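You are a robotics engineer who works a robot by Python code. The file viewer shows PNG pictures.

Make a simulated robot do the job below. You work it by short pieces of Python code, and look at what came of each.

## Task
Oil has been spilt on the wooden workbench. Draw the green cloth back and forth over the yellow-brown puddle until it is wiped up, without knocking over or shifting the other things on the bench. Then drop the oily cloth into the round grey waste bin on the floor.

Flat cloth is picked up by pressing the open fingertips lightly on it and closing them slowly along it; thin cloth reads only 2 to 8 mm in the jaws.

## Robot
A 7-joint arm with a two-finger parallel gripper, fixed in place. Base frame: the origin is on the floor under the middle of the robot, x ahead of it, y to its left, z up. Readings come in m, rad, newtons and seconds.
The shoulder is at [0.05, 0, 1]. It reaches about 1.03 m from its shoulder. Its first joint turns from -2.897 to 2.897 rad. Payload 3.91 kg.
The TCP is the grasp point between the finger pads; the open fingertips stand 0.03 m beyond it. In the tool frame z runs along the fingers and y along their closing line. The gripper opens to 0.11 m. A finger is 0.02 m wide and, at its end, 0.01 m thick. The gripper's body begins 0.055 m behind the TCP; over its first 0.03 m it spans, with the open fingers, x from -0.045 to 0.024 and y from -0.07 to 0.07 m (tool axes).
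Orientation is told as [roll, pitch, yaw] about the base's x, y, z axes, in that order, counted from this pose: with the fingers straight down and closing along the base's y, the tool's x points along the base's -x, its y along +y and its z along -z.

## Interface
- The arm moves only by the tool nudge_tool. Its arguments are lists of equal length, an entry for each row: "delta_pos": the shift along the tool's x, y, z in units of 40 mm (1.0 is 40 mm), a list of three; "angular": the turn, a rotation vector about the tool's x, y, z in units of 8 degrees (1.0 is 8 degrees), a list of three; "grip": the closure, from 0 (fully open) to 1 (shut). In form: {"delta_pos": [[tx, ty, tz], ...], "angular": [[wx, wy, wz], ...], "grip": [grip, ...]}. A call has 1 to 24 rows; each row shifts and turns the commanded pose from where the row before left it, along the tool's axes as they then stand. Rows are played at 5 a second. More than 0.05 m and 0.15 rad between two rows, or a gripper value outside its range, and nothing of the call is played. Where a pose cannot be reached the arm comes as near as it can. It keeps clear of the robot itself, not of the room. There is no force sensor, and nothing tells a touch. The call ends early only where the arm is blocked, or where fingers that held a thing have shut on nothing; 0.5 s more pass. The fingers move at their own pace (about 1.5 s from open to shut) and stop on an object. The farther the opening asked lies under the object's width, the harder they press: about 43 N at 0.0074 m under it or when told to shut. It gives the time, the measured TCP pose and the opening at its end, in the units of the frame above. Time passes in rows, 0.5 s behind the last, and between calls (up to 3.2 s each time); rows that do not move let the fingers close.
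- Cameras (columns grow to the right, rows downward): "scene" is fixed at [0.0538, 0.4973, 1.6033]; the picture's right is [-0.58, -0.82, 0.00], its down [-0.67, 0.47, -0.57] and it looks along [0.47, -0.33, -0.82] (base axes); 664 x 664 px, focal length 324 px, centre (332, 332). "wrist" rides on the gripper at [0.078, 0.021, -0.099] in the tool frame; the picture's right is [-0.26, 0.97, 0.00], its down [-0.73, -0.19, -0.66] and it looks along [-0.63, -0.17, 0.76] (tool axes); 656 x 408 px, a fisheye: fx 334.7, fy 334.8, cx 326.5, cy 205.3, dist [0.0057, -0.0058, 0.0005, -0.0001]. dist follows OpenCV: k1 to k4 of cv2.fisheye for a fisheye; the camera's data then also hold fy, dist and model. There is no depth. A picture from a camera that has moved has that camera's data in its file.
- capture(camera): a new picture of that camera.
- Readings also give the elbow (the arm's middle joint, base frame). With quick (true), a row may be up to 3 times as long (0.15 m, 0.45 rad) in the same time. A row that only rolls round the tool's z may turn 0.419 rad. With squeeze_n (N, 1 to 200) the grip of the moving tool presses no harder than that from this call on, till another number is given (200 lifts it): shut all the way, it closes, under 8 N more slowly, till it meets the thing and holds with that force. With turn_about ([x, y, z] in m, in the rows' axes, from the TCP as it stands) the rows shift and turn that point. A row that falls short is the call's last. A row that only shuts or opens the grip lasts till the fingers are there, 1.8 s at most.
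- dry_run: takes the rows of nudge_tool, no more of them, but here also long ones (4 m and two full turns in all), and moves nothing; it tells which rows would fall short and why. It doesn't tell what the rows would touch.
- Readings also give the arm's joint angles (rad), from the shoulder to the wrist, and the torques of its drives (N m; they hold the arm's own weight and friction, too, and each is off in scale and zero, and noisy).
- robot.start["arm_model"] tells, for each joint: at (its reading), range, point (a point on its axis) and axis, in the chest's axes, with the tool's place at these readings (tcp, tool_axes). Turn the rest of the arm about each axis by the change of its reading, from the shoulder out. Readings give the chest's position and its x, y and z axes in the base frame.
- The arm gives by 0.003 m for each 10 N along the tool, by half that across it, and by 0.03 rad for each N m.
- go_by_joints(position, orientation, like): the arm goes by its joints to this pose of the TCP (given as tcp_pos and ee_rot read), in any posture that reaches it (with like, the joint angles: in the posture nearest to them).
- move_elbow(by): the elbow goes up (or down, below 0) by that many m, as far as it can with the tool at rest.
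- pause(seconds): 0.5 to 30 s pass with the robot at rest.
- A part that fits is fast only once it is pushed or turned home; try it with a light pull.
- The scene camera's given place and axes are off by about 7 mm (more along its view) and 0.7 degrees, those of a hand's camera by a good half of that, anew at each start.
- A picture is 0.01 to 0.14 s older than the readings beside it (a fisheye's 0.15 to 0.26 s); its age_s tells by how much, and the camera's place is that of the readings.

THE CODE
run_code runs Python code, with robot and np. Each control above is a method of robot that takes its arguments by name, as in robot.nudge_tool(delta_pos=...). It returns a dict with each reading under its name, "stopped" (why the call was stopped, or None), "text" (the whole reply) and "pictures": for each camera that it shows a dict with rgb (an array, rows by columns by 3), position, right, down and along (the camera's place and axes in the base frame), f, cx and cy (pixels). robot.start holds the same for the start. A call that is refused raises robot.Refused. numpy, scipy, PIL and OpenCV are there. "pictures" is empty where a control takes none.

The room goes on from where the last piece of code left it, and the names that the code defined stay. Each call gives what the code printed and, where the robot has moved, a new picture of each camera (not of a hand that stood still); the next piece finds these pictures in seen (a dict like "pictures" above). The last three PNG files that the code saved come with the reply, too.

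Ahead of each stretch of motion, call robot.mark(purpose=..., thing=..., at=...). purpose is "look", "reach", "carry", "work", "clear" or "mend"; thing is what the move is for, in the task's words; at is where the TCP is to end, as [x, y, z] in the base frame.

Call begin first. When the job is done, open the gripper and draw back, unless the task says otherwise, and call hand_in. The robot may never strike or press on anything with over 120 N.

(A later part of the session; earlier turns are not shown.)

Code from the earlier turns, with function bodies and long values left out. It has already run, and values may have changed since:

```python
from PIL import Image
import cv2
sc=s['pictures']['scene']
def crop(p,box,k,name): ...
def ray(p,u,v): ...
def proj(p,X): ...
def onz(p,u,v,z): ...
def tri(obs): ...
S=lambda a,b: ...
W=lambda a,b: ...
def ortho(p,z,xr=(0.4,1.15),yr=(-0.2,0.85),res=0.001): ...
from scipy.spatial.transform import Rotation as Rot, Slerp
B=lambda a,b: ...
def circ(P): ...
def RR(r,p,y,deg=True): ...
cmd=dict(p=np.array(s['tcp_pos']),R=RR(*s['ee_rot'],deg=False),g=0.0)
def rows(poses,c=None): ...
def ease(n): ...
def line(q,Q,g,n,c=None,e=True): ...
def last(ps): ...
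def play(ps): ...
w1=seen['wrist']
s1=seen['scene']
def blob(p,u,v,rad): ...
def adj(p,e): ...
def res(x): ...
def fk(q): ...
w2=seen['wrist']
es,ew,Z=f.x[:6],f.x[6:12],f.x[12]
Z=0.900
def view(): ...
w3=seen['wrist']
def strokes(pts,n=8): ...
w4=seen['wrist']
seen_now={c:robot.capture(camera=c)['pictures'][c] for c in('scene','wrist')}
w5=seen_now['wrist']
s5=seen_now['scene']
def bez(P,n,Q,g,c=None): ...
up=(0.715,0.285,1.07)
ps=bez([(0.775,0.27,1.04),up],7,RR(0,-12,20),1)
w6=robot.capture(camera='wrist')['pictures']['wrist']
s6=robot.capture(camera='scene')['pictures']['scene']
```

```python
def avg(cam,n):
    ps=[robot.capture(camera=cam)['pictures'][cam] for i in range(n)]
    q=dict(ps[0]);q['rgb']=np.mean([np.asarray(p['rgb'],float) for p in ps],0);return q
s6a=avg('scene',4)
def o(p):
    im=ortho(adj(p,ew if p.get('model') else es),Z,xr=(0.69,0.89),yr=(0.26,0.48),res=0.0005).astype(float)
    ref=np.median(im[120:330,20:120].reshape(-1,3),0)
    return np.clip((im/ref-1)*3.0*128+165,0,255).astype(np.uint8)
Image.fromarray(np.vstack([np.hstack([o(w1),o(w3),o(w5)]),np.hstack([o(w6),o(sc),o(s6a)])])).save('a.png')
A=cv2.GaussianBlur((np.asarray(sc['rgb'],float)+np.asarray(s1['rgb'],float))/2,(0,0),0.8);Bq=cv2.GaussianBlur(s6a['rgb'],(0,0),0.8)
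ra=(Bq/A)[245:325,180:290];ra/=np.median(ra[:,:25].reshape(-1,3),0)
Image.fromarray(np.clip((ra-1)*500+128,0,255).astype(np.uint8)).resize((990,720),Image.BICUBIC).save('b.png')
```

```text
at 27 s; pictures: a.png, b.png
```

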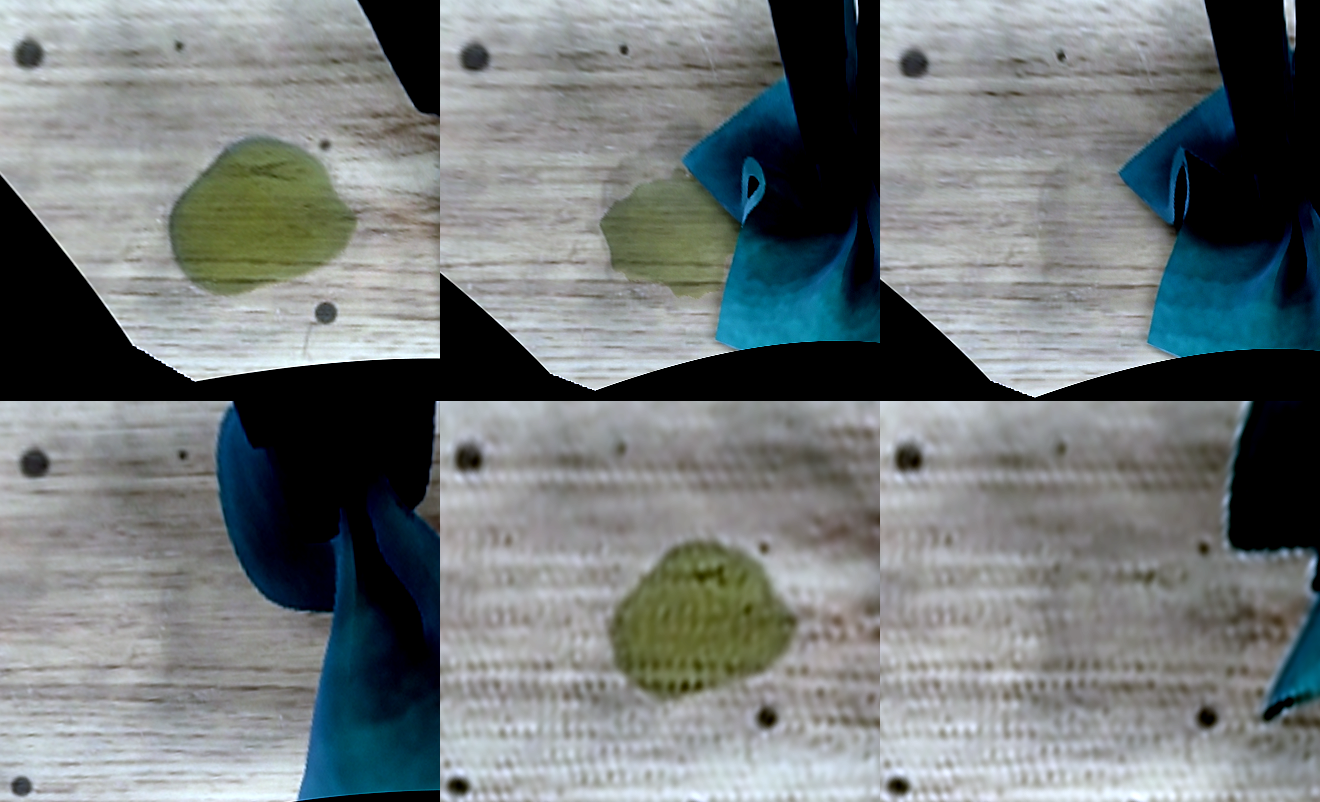

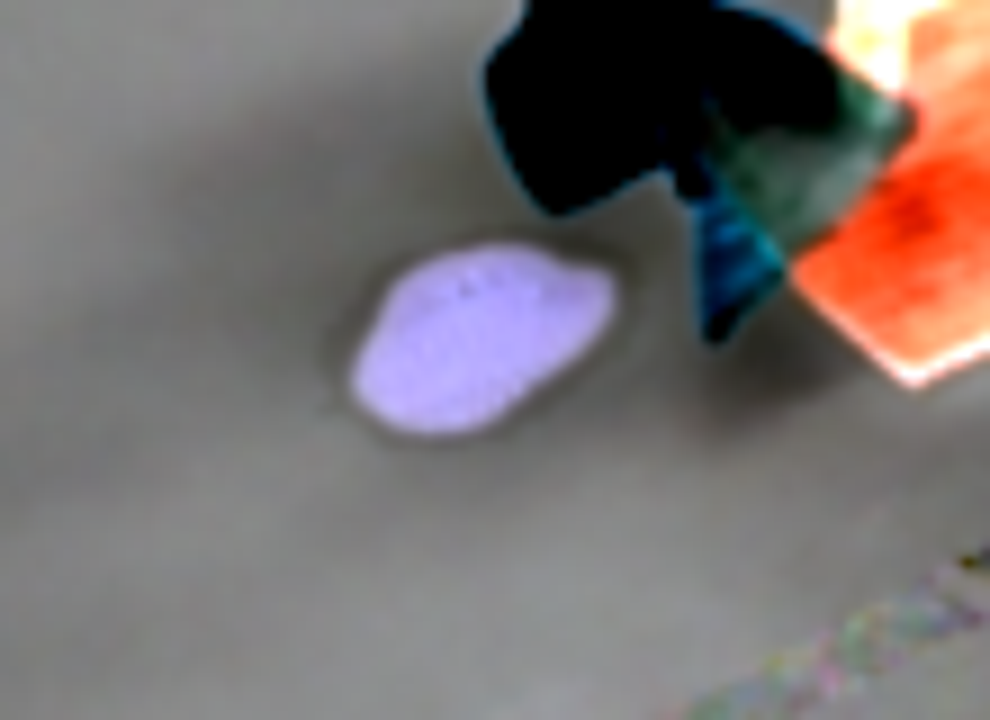

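```python
w6a=avg('wrist',4)
XR,YR,RS=(0.69,0.89),(0.26,0.48),0.0005
def O(p): return ortho(adj(p,ew if p.get('model') else es),Z,xr=XR,yr=YR,res=RS).astype(np.float32)
def wood(im): return ((im[...,0]>im[...,1]*1.01)&(im[...,0]>120)&(im[...,2]>im[...,0]*0.68)).astype(np.uint8)
def hp(im):
    g=np.log(im.mean(2)+1);m=cv2.erode(wood(im),np.ones((7,7))).astype(np.float32)
    return ((cv2.GaussianBlur(g,(0,0),2)-cv2.GaussianBlur(g*m,(0,0),12)/(cv2.GaussianBlur(m,(0,0),12)+1e-3))*m).astype(np.float32)
ref=O(w6a)
def reg(p):
    im=O(p);best=None
    for dx in(-8,0,8):
        for dy in(-10,-5,0,5):
            try:
                cc,M=cv2.findTransformECC(hp(ref),hp(im),np.array([[1,0,dx],[0,1,dy]],np.float32),cv2.MOTION_AFFINE,(3,100,1e-5),None,3)
                if best is None or cc>best[0]:best=(cc,M)
            except Exception as e: pass
    print(best)
    return cv2.warpAffine(im,best[1],im.shape[1::-1],flags=cv2.INTER_LINEAR|cv2.WARP_INVERSE_MAP)
I1,I3,I5=reg(w1),reg(w3),reg(w5);I4=O(w4);I2=O(w2)
def ratio(a,b):
    q=cv2.GaussianBlur(a,(0,0),3)/(cv2.GaussianBlur(b,(0,0),3)+1);q/=np.median(q[130:230,70:140].reshape(-1,3),0);return q
vis=lambda q:np.clip((q-1)*900+150,0,255).astype(np.uint8)
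def en(im,box=(130,230,70,140)): 
    im=cv2.GaussianBlur(im,(0,0),1.5);return np.clip((im/np.median(im[box[0]:box[1],box[2]:box[3]].reshape(-1,3),0)-1)*600+150,0,255).astype(np.uint8)
Image.fromarray(np.vstack([np.hstack([vis(ratio(I3,I1)),vis(ratio(I5,I1)),vis(ratio(ref,I1))]),np.hstack([vis(ratio(I5,I3)),en(I4,(100,300,330,420)),en(ref)])])).save('a.png')
```

```text
(0.047921919986125334, array([[  1.1838,  -0.1151, -12.6701],
       [  0.1208,   1.0047, -60.909 ]], dtype=float32))
(0.714577430728591, array([[ 1.0025, -0.0019,  1.7738],
       [ 0.0002,  1.0018, -3.1014]], dtype=float32))
(0.6934128852905974, array([[ 0.9932, -0.0063,  0.909 ],
       [ 0.0011,  0.9868,  3.8745]], dtype=float32))
at 27 s; pictures: a.png
```

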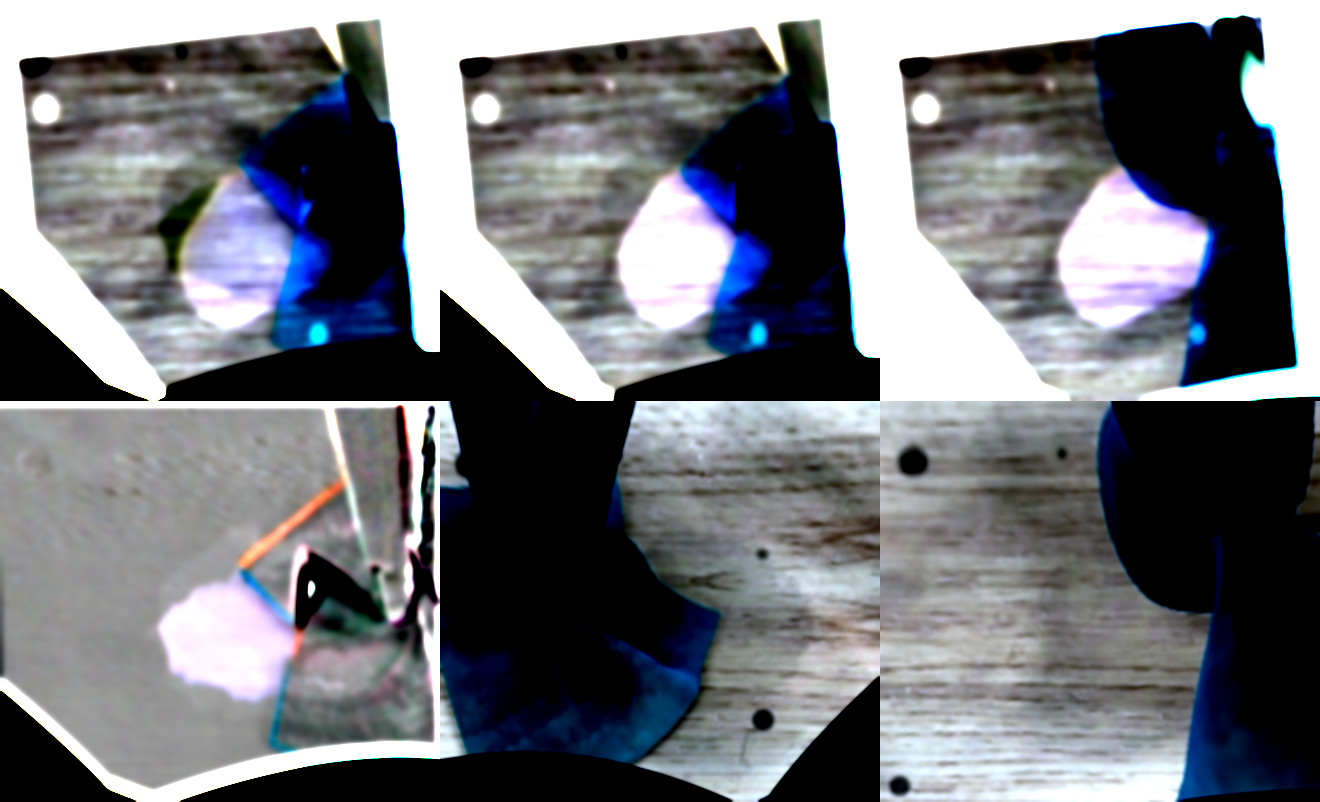

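```python
def hp2(im,m):
    g=np.log(im.mean(2)+1);m=m.astype(np.float32)
    return ((cv2.GaussianBlur(g,(0,0),2)-cv2.GaussianBlur(g*m,(0,0),12)/(cv2.GaussianBlur(m,(0,0),12)+1e-3))*m).astype(np.float32)
J1=O(w1)
m=np.zeros(J1.shape[:2],np.uint8);m[20:170,10:190]=1;m[170:290,105:160]=1;m[305:345,160:280]=1
cc,M=cv2.findTransformECC(hp2(ref,m),hp2(J1,np.roll(m,-8,0)),np.array([[1,0,-4],[0,1.01,-9]],np.float32),cv2.MOTION_AFFINE,(3,200,1e-6),None,3);print(cc,M)
I1=cv2.warpAffine(J1,M,J1.shape[1::-1],flags=cv2.INTER_LINEAR|cv2.WARP_INVERSE_MAP)
for n,I in(('w3',I3),('w5',I5),('w6',ref)):
    q=ratio(I,I1)
    for row in(150,175,190): print(n,row,q[row-4:row+4,120:200:8].mean((0,2)).round(3))
for n,I in(('w5',I5),('w6',ref),('w4',I4)):
    g=I[215:262].mean((0,2));print(n,(g[100:400:10]/np.median(g[120:150] if n!='w4' else g[380:400])).round(3))
Image.fromarray(np.hstack([vis(ratio(I3,I1)),vis(ratio(I5,I1)),vis(ratio(ref,I1))])).save('a.png')
```

```text
0.9530900446115396 [[ 1.0009  0.0047 -3.3009]
 [ 0.0004  1.0058 -6.7101]]
w3 150 [1.003 1.003 1.002 1.    1.001 1.004 1.012 1.007 1.004 0.998]
w3 175 [1.003 1.002 1.004 1.008 1.005 1.004 0.977 0.951 0.947 0.947]
w3 190 [1.004 1.003 1.004 1.006 1.006 0.974 0.949 0.943 0.955 1.017]
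w5 150 [1.006 1.001 1.001 1.001 1.001 1.003 1.009 1.003 0.999 0.993]
w5 175 [1.    1.003 1.004 1.008 1.002 1.    0.982 0.964 0.959 0.955]
w5 190 [1.004 1.006 1.004 1.007 1.007 0.983 0.966 0.958 0.972 1.077]
w6 150 [0.99  0.978 0.979 0.972 0.969 0.964 0.957 0.949 0.948 0.948]
w6 175 [0.993 0.99  0.987 0.988 0.98  0.97  0.958 0.941 0.936 0.929]
w6 190 [0.997 0.997 0.993 0.991 0.988 0.968 0.957 0.948 0.959 1.058]
w5 [1.008 1.    0.999 0.991 1.007 0.994 0.965 0.925 0.92  0.933 0.944 0.95
 0.954 0.965 0.971 0.966 0.966 0.946 0.895 0.8   0.565 0.582 0.537 0.501
 0.476 0.472 0.471 0.476 0.453 0.46 ]
w6 [1.017 1.01  1.007 0.993 1.003 0.986 0.96  0.92  0.907 0.916 0.924 0.926
 0.931 0.938 0.94  0.937 0.94  0.933 0.933 0.917 0.907 0.893 0.896 0.737
 0.647 0.633 0.595 0.562 0.536 0.496]
w4 [0.415 0.413 0.437 0.468 0.494 0.495 0.51  0.541 0.568 0.574 0.595 0.608
 0.609 0.634 0.662 0.691 0.705 0.774 0.896 0.927 0.938 0.934 0.942 0.952
 0.952 0.946 0.951 0.979 1.002 0.993]
at 27 s; pictures: a.png
```

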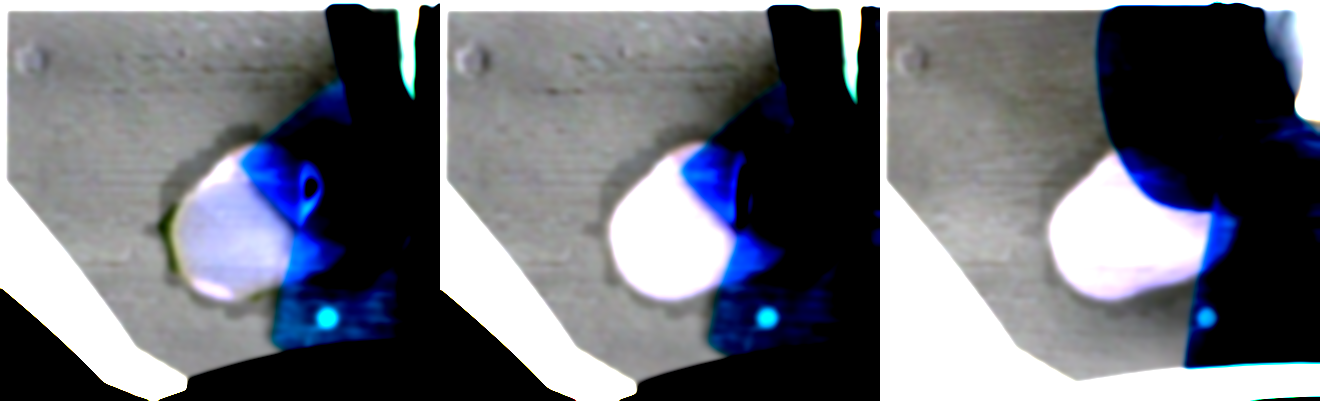

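```python
rp=robot.pause(seconds=8)
w7=avg('wrist',3);I7=O(w7)
for n,I in(('w6',ref),('w7',I7)):
    q=ratio(I,I1)
    for row in(175,190): print(n,row,q[row-4:row+4,120:200:8].mean((0,2)).round(3))
    g=I[215:262].mean((0,2));print(n,(g[100:300:10]/np.median(g[120:150])).round(3))
Image.fromarray(np.hstack([vis(ratio(ref,I1)),vis(ratio(I7,I1)),vis((ratio(I7,ref)-1)*3+1)])).save('a.png')
print(rp['finger_gap'],rp['t'])
```

```text
w6 175 [0.993 0.99  0.987 0.988 0.98  0.97  0.958 0.941 0.936 0.929]
w6 190 [0.997 0.997 0.993 0.991 0.988 0.968 0.957 0.948 0.959 1.058]
w6 [1.017 1.01  1.007 0.993 1.003 0.986 0.96  0.92  0.907 0.916 0.924 0.926
 0.931 0.938 0.94  0.937 0.94  0.933 0.933 0.917]
w7 175 [0.992 0.99  0.988 0.987 0.98  0.97  0.965 0.955 0.953 0.947]
w7 190 [0.996 0.996 0.991 0.989 0.986 0.976 0.972 0.963 0.973 1.079]
w7 [1.018 1.011 1.006 0.992 1.002 0.992 0.972 0.936 0.921 0.933 0.941 0.944
 0.947 0.952 0.956 0.953 0.956 0.947 0.95  0.931]
0.0071 35.0
at 35 s; pictures: scene, wrist, a.png
```

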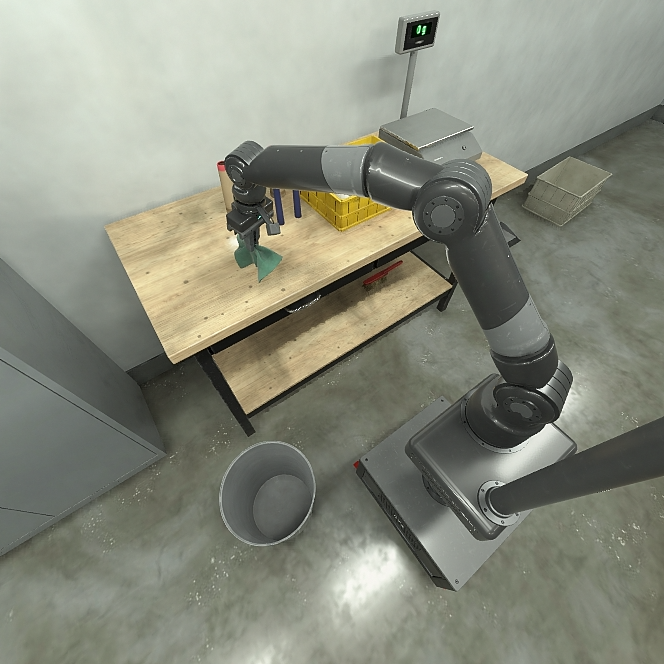

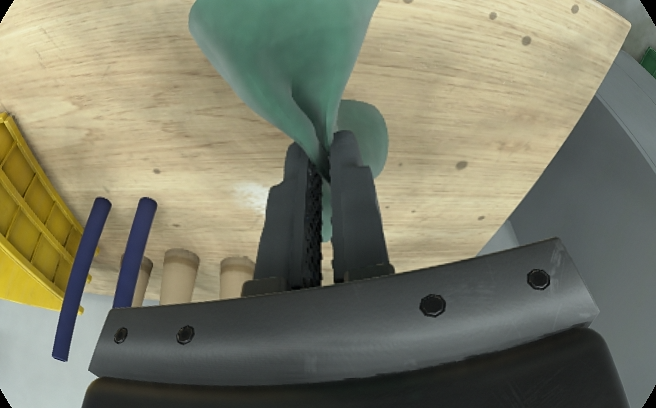

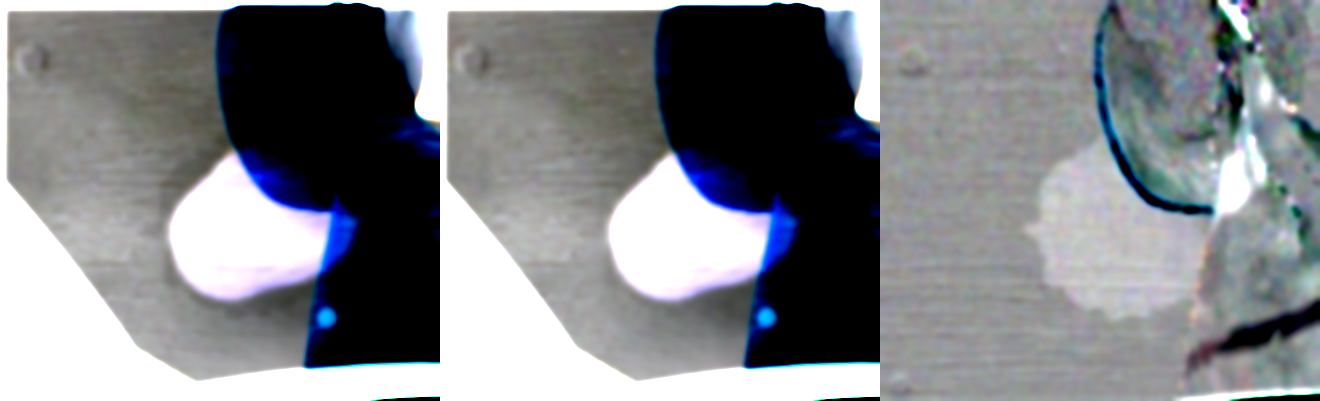

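```python
bn=(0.334,0.566,0.53)
ps=bez([(0.42,0.46,1.09),(0.334,0.566,0.98),bn],22,RR(0,0,55),1)
print(np.array([p[0] for p in ps]))
d=robot.dry_run(**rows(ps))['text'];print(d)
if 'every row' in d:
    robot.mark(purpose='carry',thing='oily cloth',at=list(bn))
    r=play(ps)
```

```text
len 0.8593823274597024 max step 0.042969116372985124
[[0.7027 0.2923 1.0708]
 [0.6782 0.3071 1.0718]
 [0.6417 0.3297 1.0721]
 [0.6055 0.3528 1.0704]
 [0.5698 0.3763 1.0661]
 [0.5348 0.4001 1.0584]
 [0.5011 0.4239 1.0466]
 [0.4694 0.4474 1.0296]
 [0.4405 0.4696 1.0069]
 [0.4155 0.4898 0.9785]
 [0.3948 0.5072 0.9452]
 [0.3784 0.5218 0.9083]
 [0.3657 0.5335 0.869 ]
 [0.356  0.5428 0.8282]
 [0.3487 0.55   0.7864]
 [0.3434 0.5556 0.7442]
 [0.3395 0.5597 0.7016]
 [0.3369 0.5626 0.6588]
 [0.3352 0.5646 0.6159]
 [0.3343 0.5657 0.573 ]
 [0.334  0.566  0.5443]
 [0.334  0.566  0.53  ]]
every row is in reach
t: 39.9
tcp_pos: [0.33, 0.565, 0.5324]
ee_rot: [0.002, -0.001, 0.96]
finger_gap: 0.0069
joint angles: [-0.951, 1.309, 0.234, 1.384, -0.48, 0.503, 0.482]
joint torques: [-0.44, -31.42, 2.52, -4.38, -0.13, -0.05, -0.21]
elbow: [0.286, 0.3438, 1.0717]
joints allow a turn about the tool's z of: [3.491, -3.84]
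chest position: [0.0004, -0.0004, 0.9992]
chest axes: [[1.0, 0.0004, 0.0], [-0.0004, 1.0, -0.0001], [0.0, 0.0001, 1.0]]
stopped None cmd [0.334 0.566 0.53 ] err [-0.004  -0.001   0.0024]
at 40 s; pictures: scene, wrist
```

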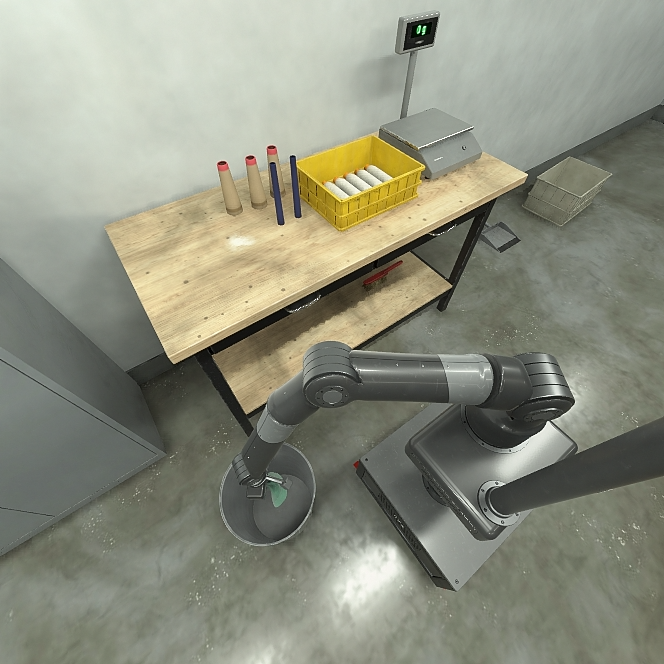

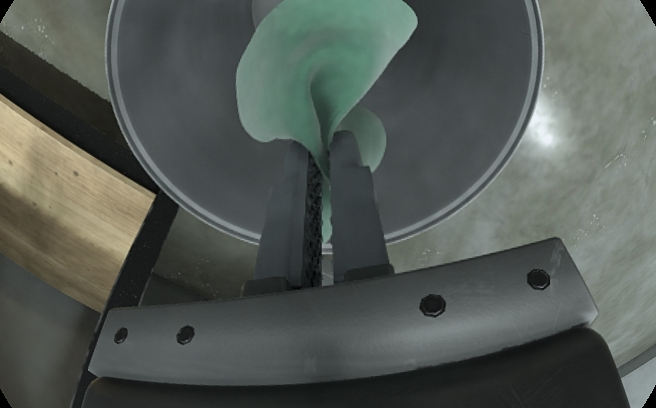

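```python
w8=adj(seen['wrist'],ew)
for z in(0.38,0.41,0.44): print(z,circ([onz(w8,u,v,z) for u,v in[(112,10),(110,70),(128,140),(180,205),(245,240),(400,237),(470,195),(525,125),(541,50),(535,5)]]))
s8=avg('scene',3)
a=Image.fromarray(np.asarray(sc['rgb']).astype(np.uint8)).crop((170,130,340,330)).resize((680,800),Image.BICUBIC)
b=Image.fromarray(s8['rgb'].astype(np.uint8)).crop((170,130,340,330)).resize((680,800),Image.BICUBIC)
Image.fromarray(np.hstack([a,b])).save('a.png')
```

```text
0.38 (array([0.3462, 0.5763]), np.float64(0.18652206390866044), np.float64(0.0022697571077758424))
0.41 (array([0.3371, 0.5689]), np.float64(0.1639186813983366), np.float64(0.0019947001679292563))
0.44 (array([0.328 , 0.5615]), np.float64(0.141315298888011), np.float64(0.0017196432280826733))
at 41 s; pictures: a.png
```

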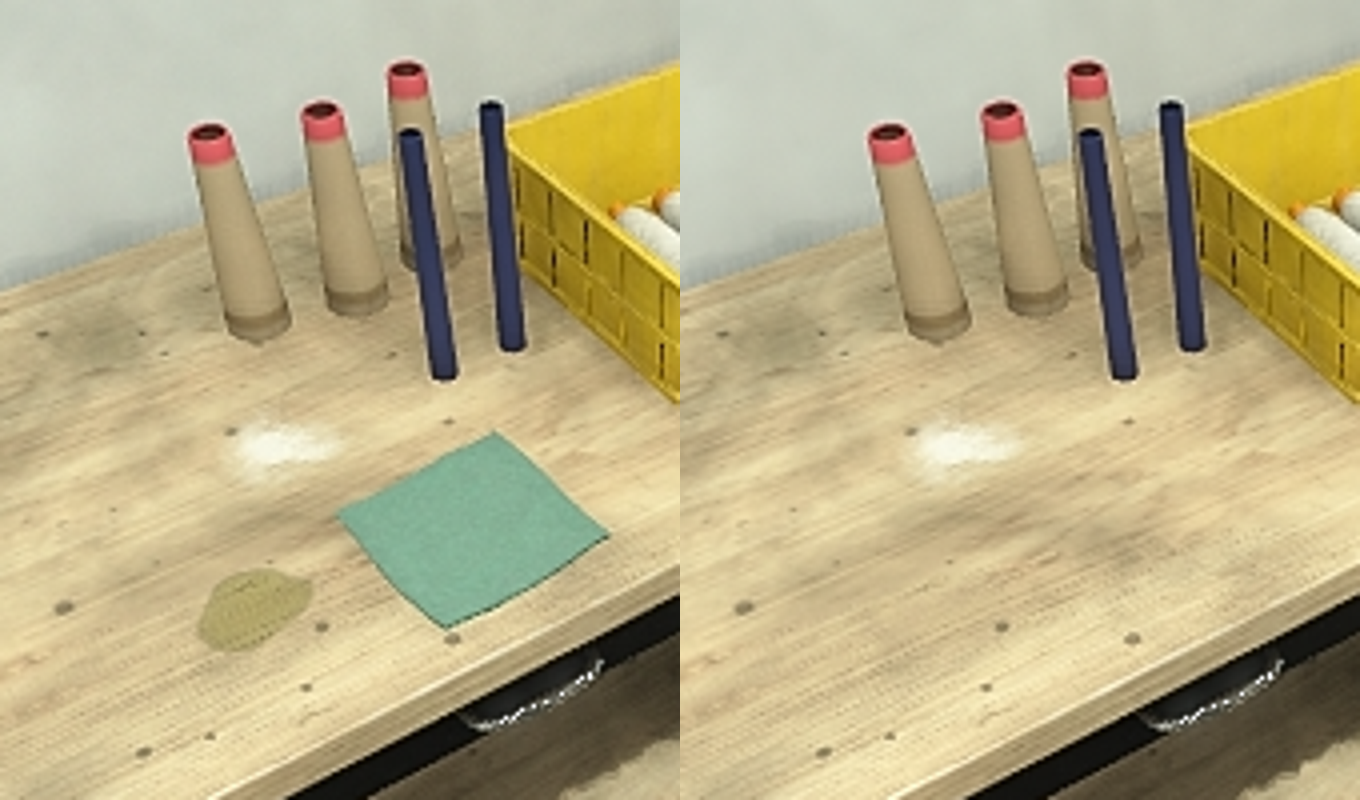

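```python
robot.mark(purpose='clear',thing='oily cloth',at=list(bn))
r=play([(cmd['p'],cmd['R'],0.0)])
```

```text
t: 43.0
tcp_pos: [0.329, 0.5641, 0.534]
ee_rot: [0.002, -0.001, 0.958]
finger_gap: 0.1101
joint angles: [-0.953, 1.307, 0.232, 1.388, -0.478, 0.501, 0.485]
joint torques: [-0.26, -30.4, 2.77, -4.65, -0.03, 0.03, -0.14]
elbow: [0.2812, 0.3432, 1.0743]
joints allow a turn about the tool's z of: [3.491, -3.84]
chest position: [0.0005, -0.0004, 0.9992]
chest axes: [[1.0, 0.0004, -0.0001], [-0.0004, 1.0, -0.0001], [0.0001, 0.0001, 1.0]]
stopped None cmd [0.334 0.566 0.53 ] err [-0.005  -0.0019  0.004 ]
at 43 s; pictures: scene, wrist
```

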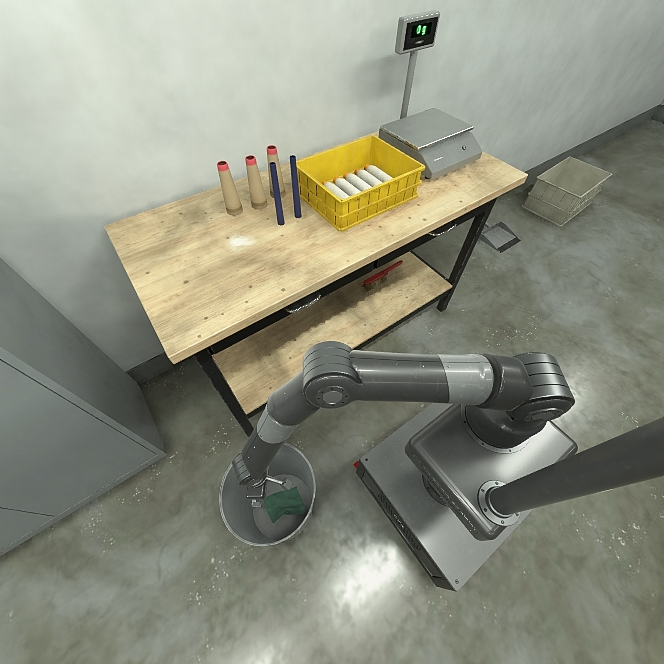

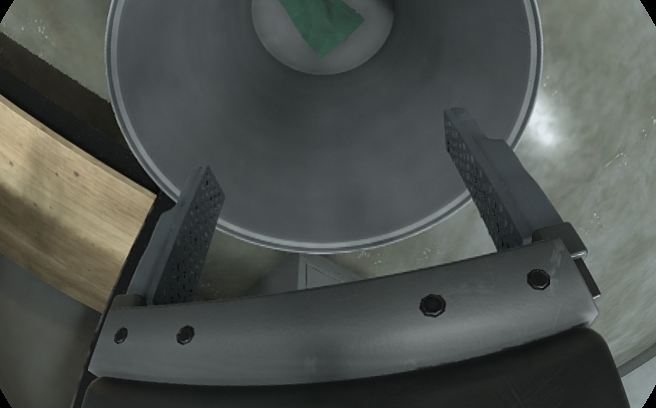

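```python
e=(0.334,0.50,0.74)
robot.mark(purpose='clear',thing='round grey waste bin',at=list(e))
r=play(line(e,cmd['R'],0.0,7))
```

```text
t: 45.3
tcp_pos: [0.3317, 0.4981, 0.7398]
ee_rot: [0.002, -0.001, 0.958]
finger_gap: 0.1101
joint angles: [-0.805, 0.827, 0.328, 1.789, -0.436, 0.595, 0.443]
joint torques: [-0.41, -25.46, 2.99, -5.78, -0.02, 0.05, -0.13]
elbow: [0.2751, 0.2504, 1.2551]
joints allow a turn about the tool's z of: [3.665, -4.014]
chest position: [0.0005, -0.0004, 0.9992]
chest axes: [[1.0, 0.0004, -0.0001], [-0.0004, 1.0, -0.0001], [0.0001, 0.0001, 1.0]]
stopped None cmd [0.334 0.5   0.74 ] err [-0.0023 -0.0019 -0.0002]
at 45 s; pictures: scene, wrist
```

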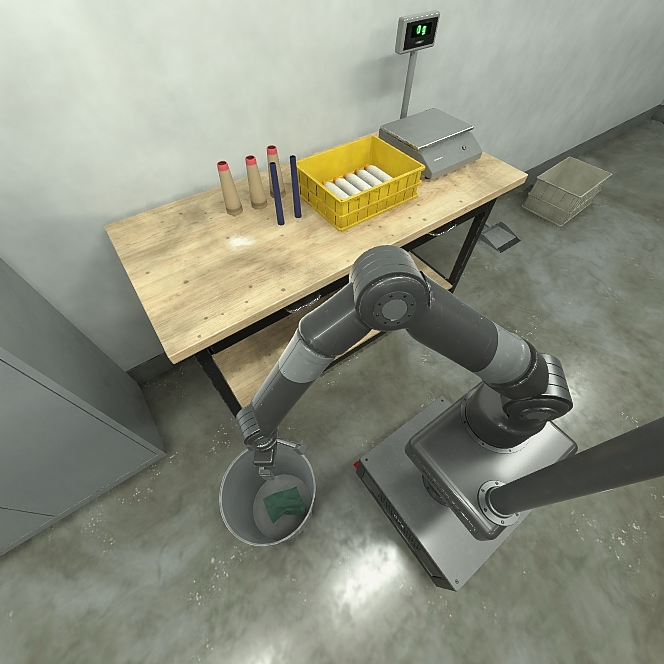

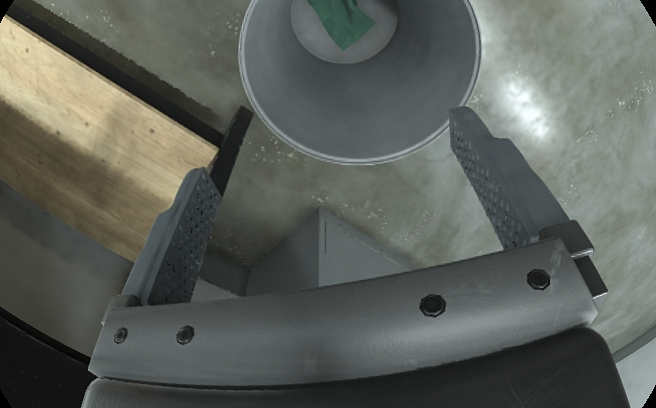

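Request:
hand_in()

```text
Handed in.
```

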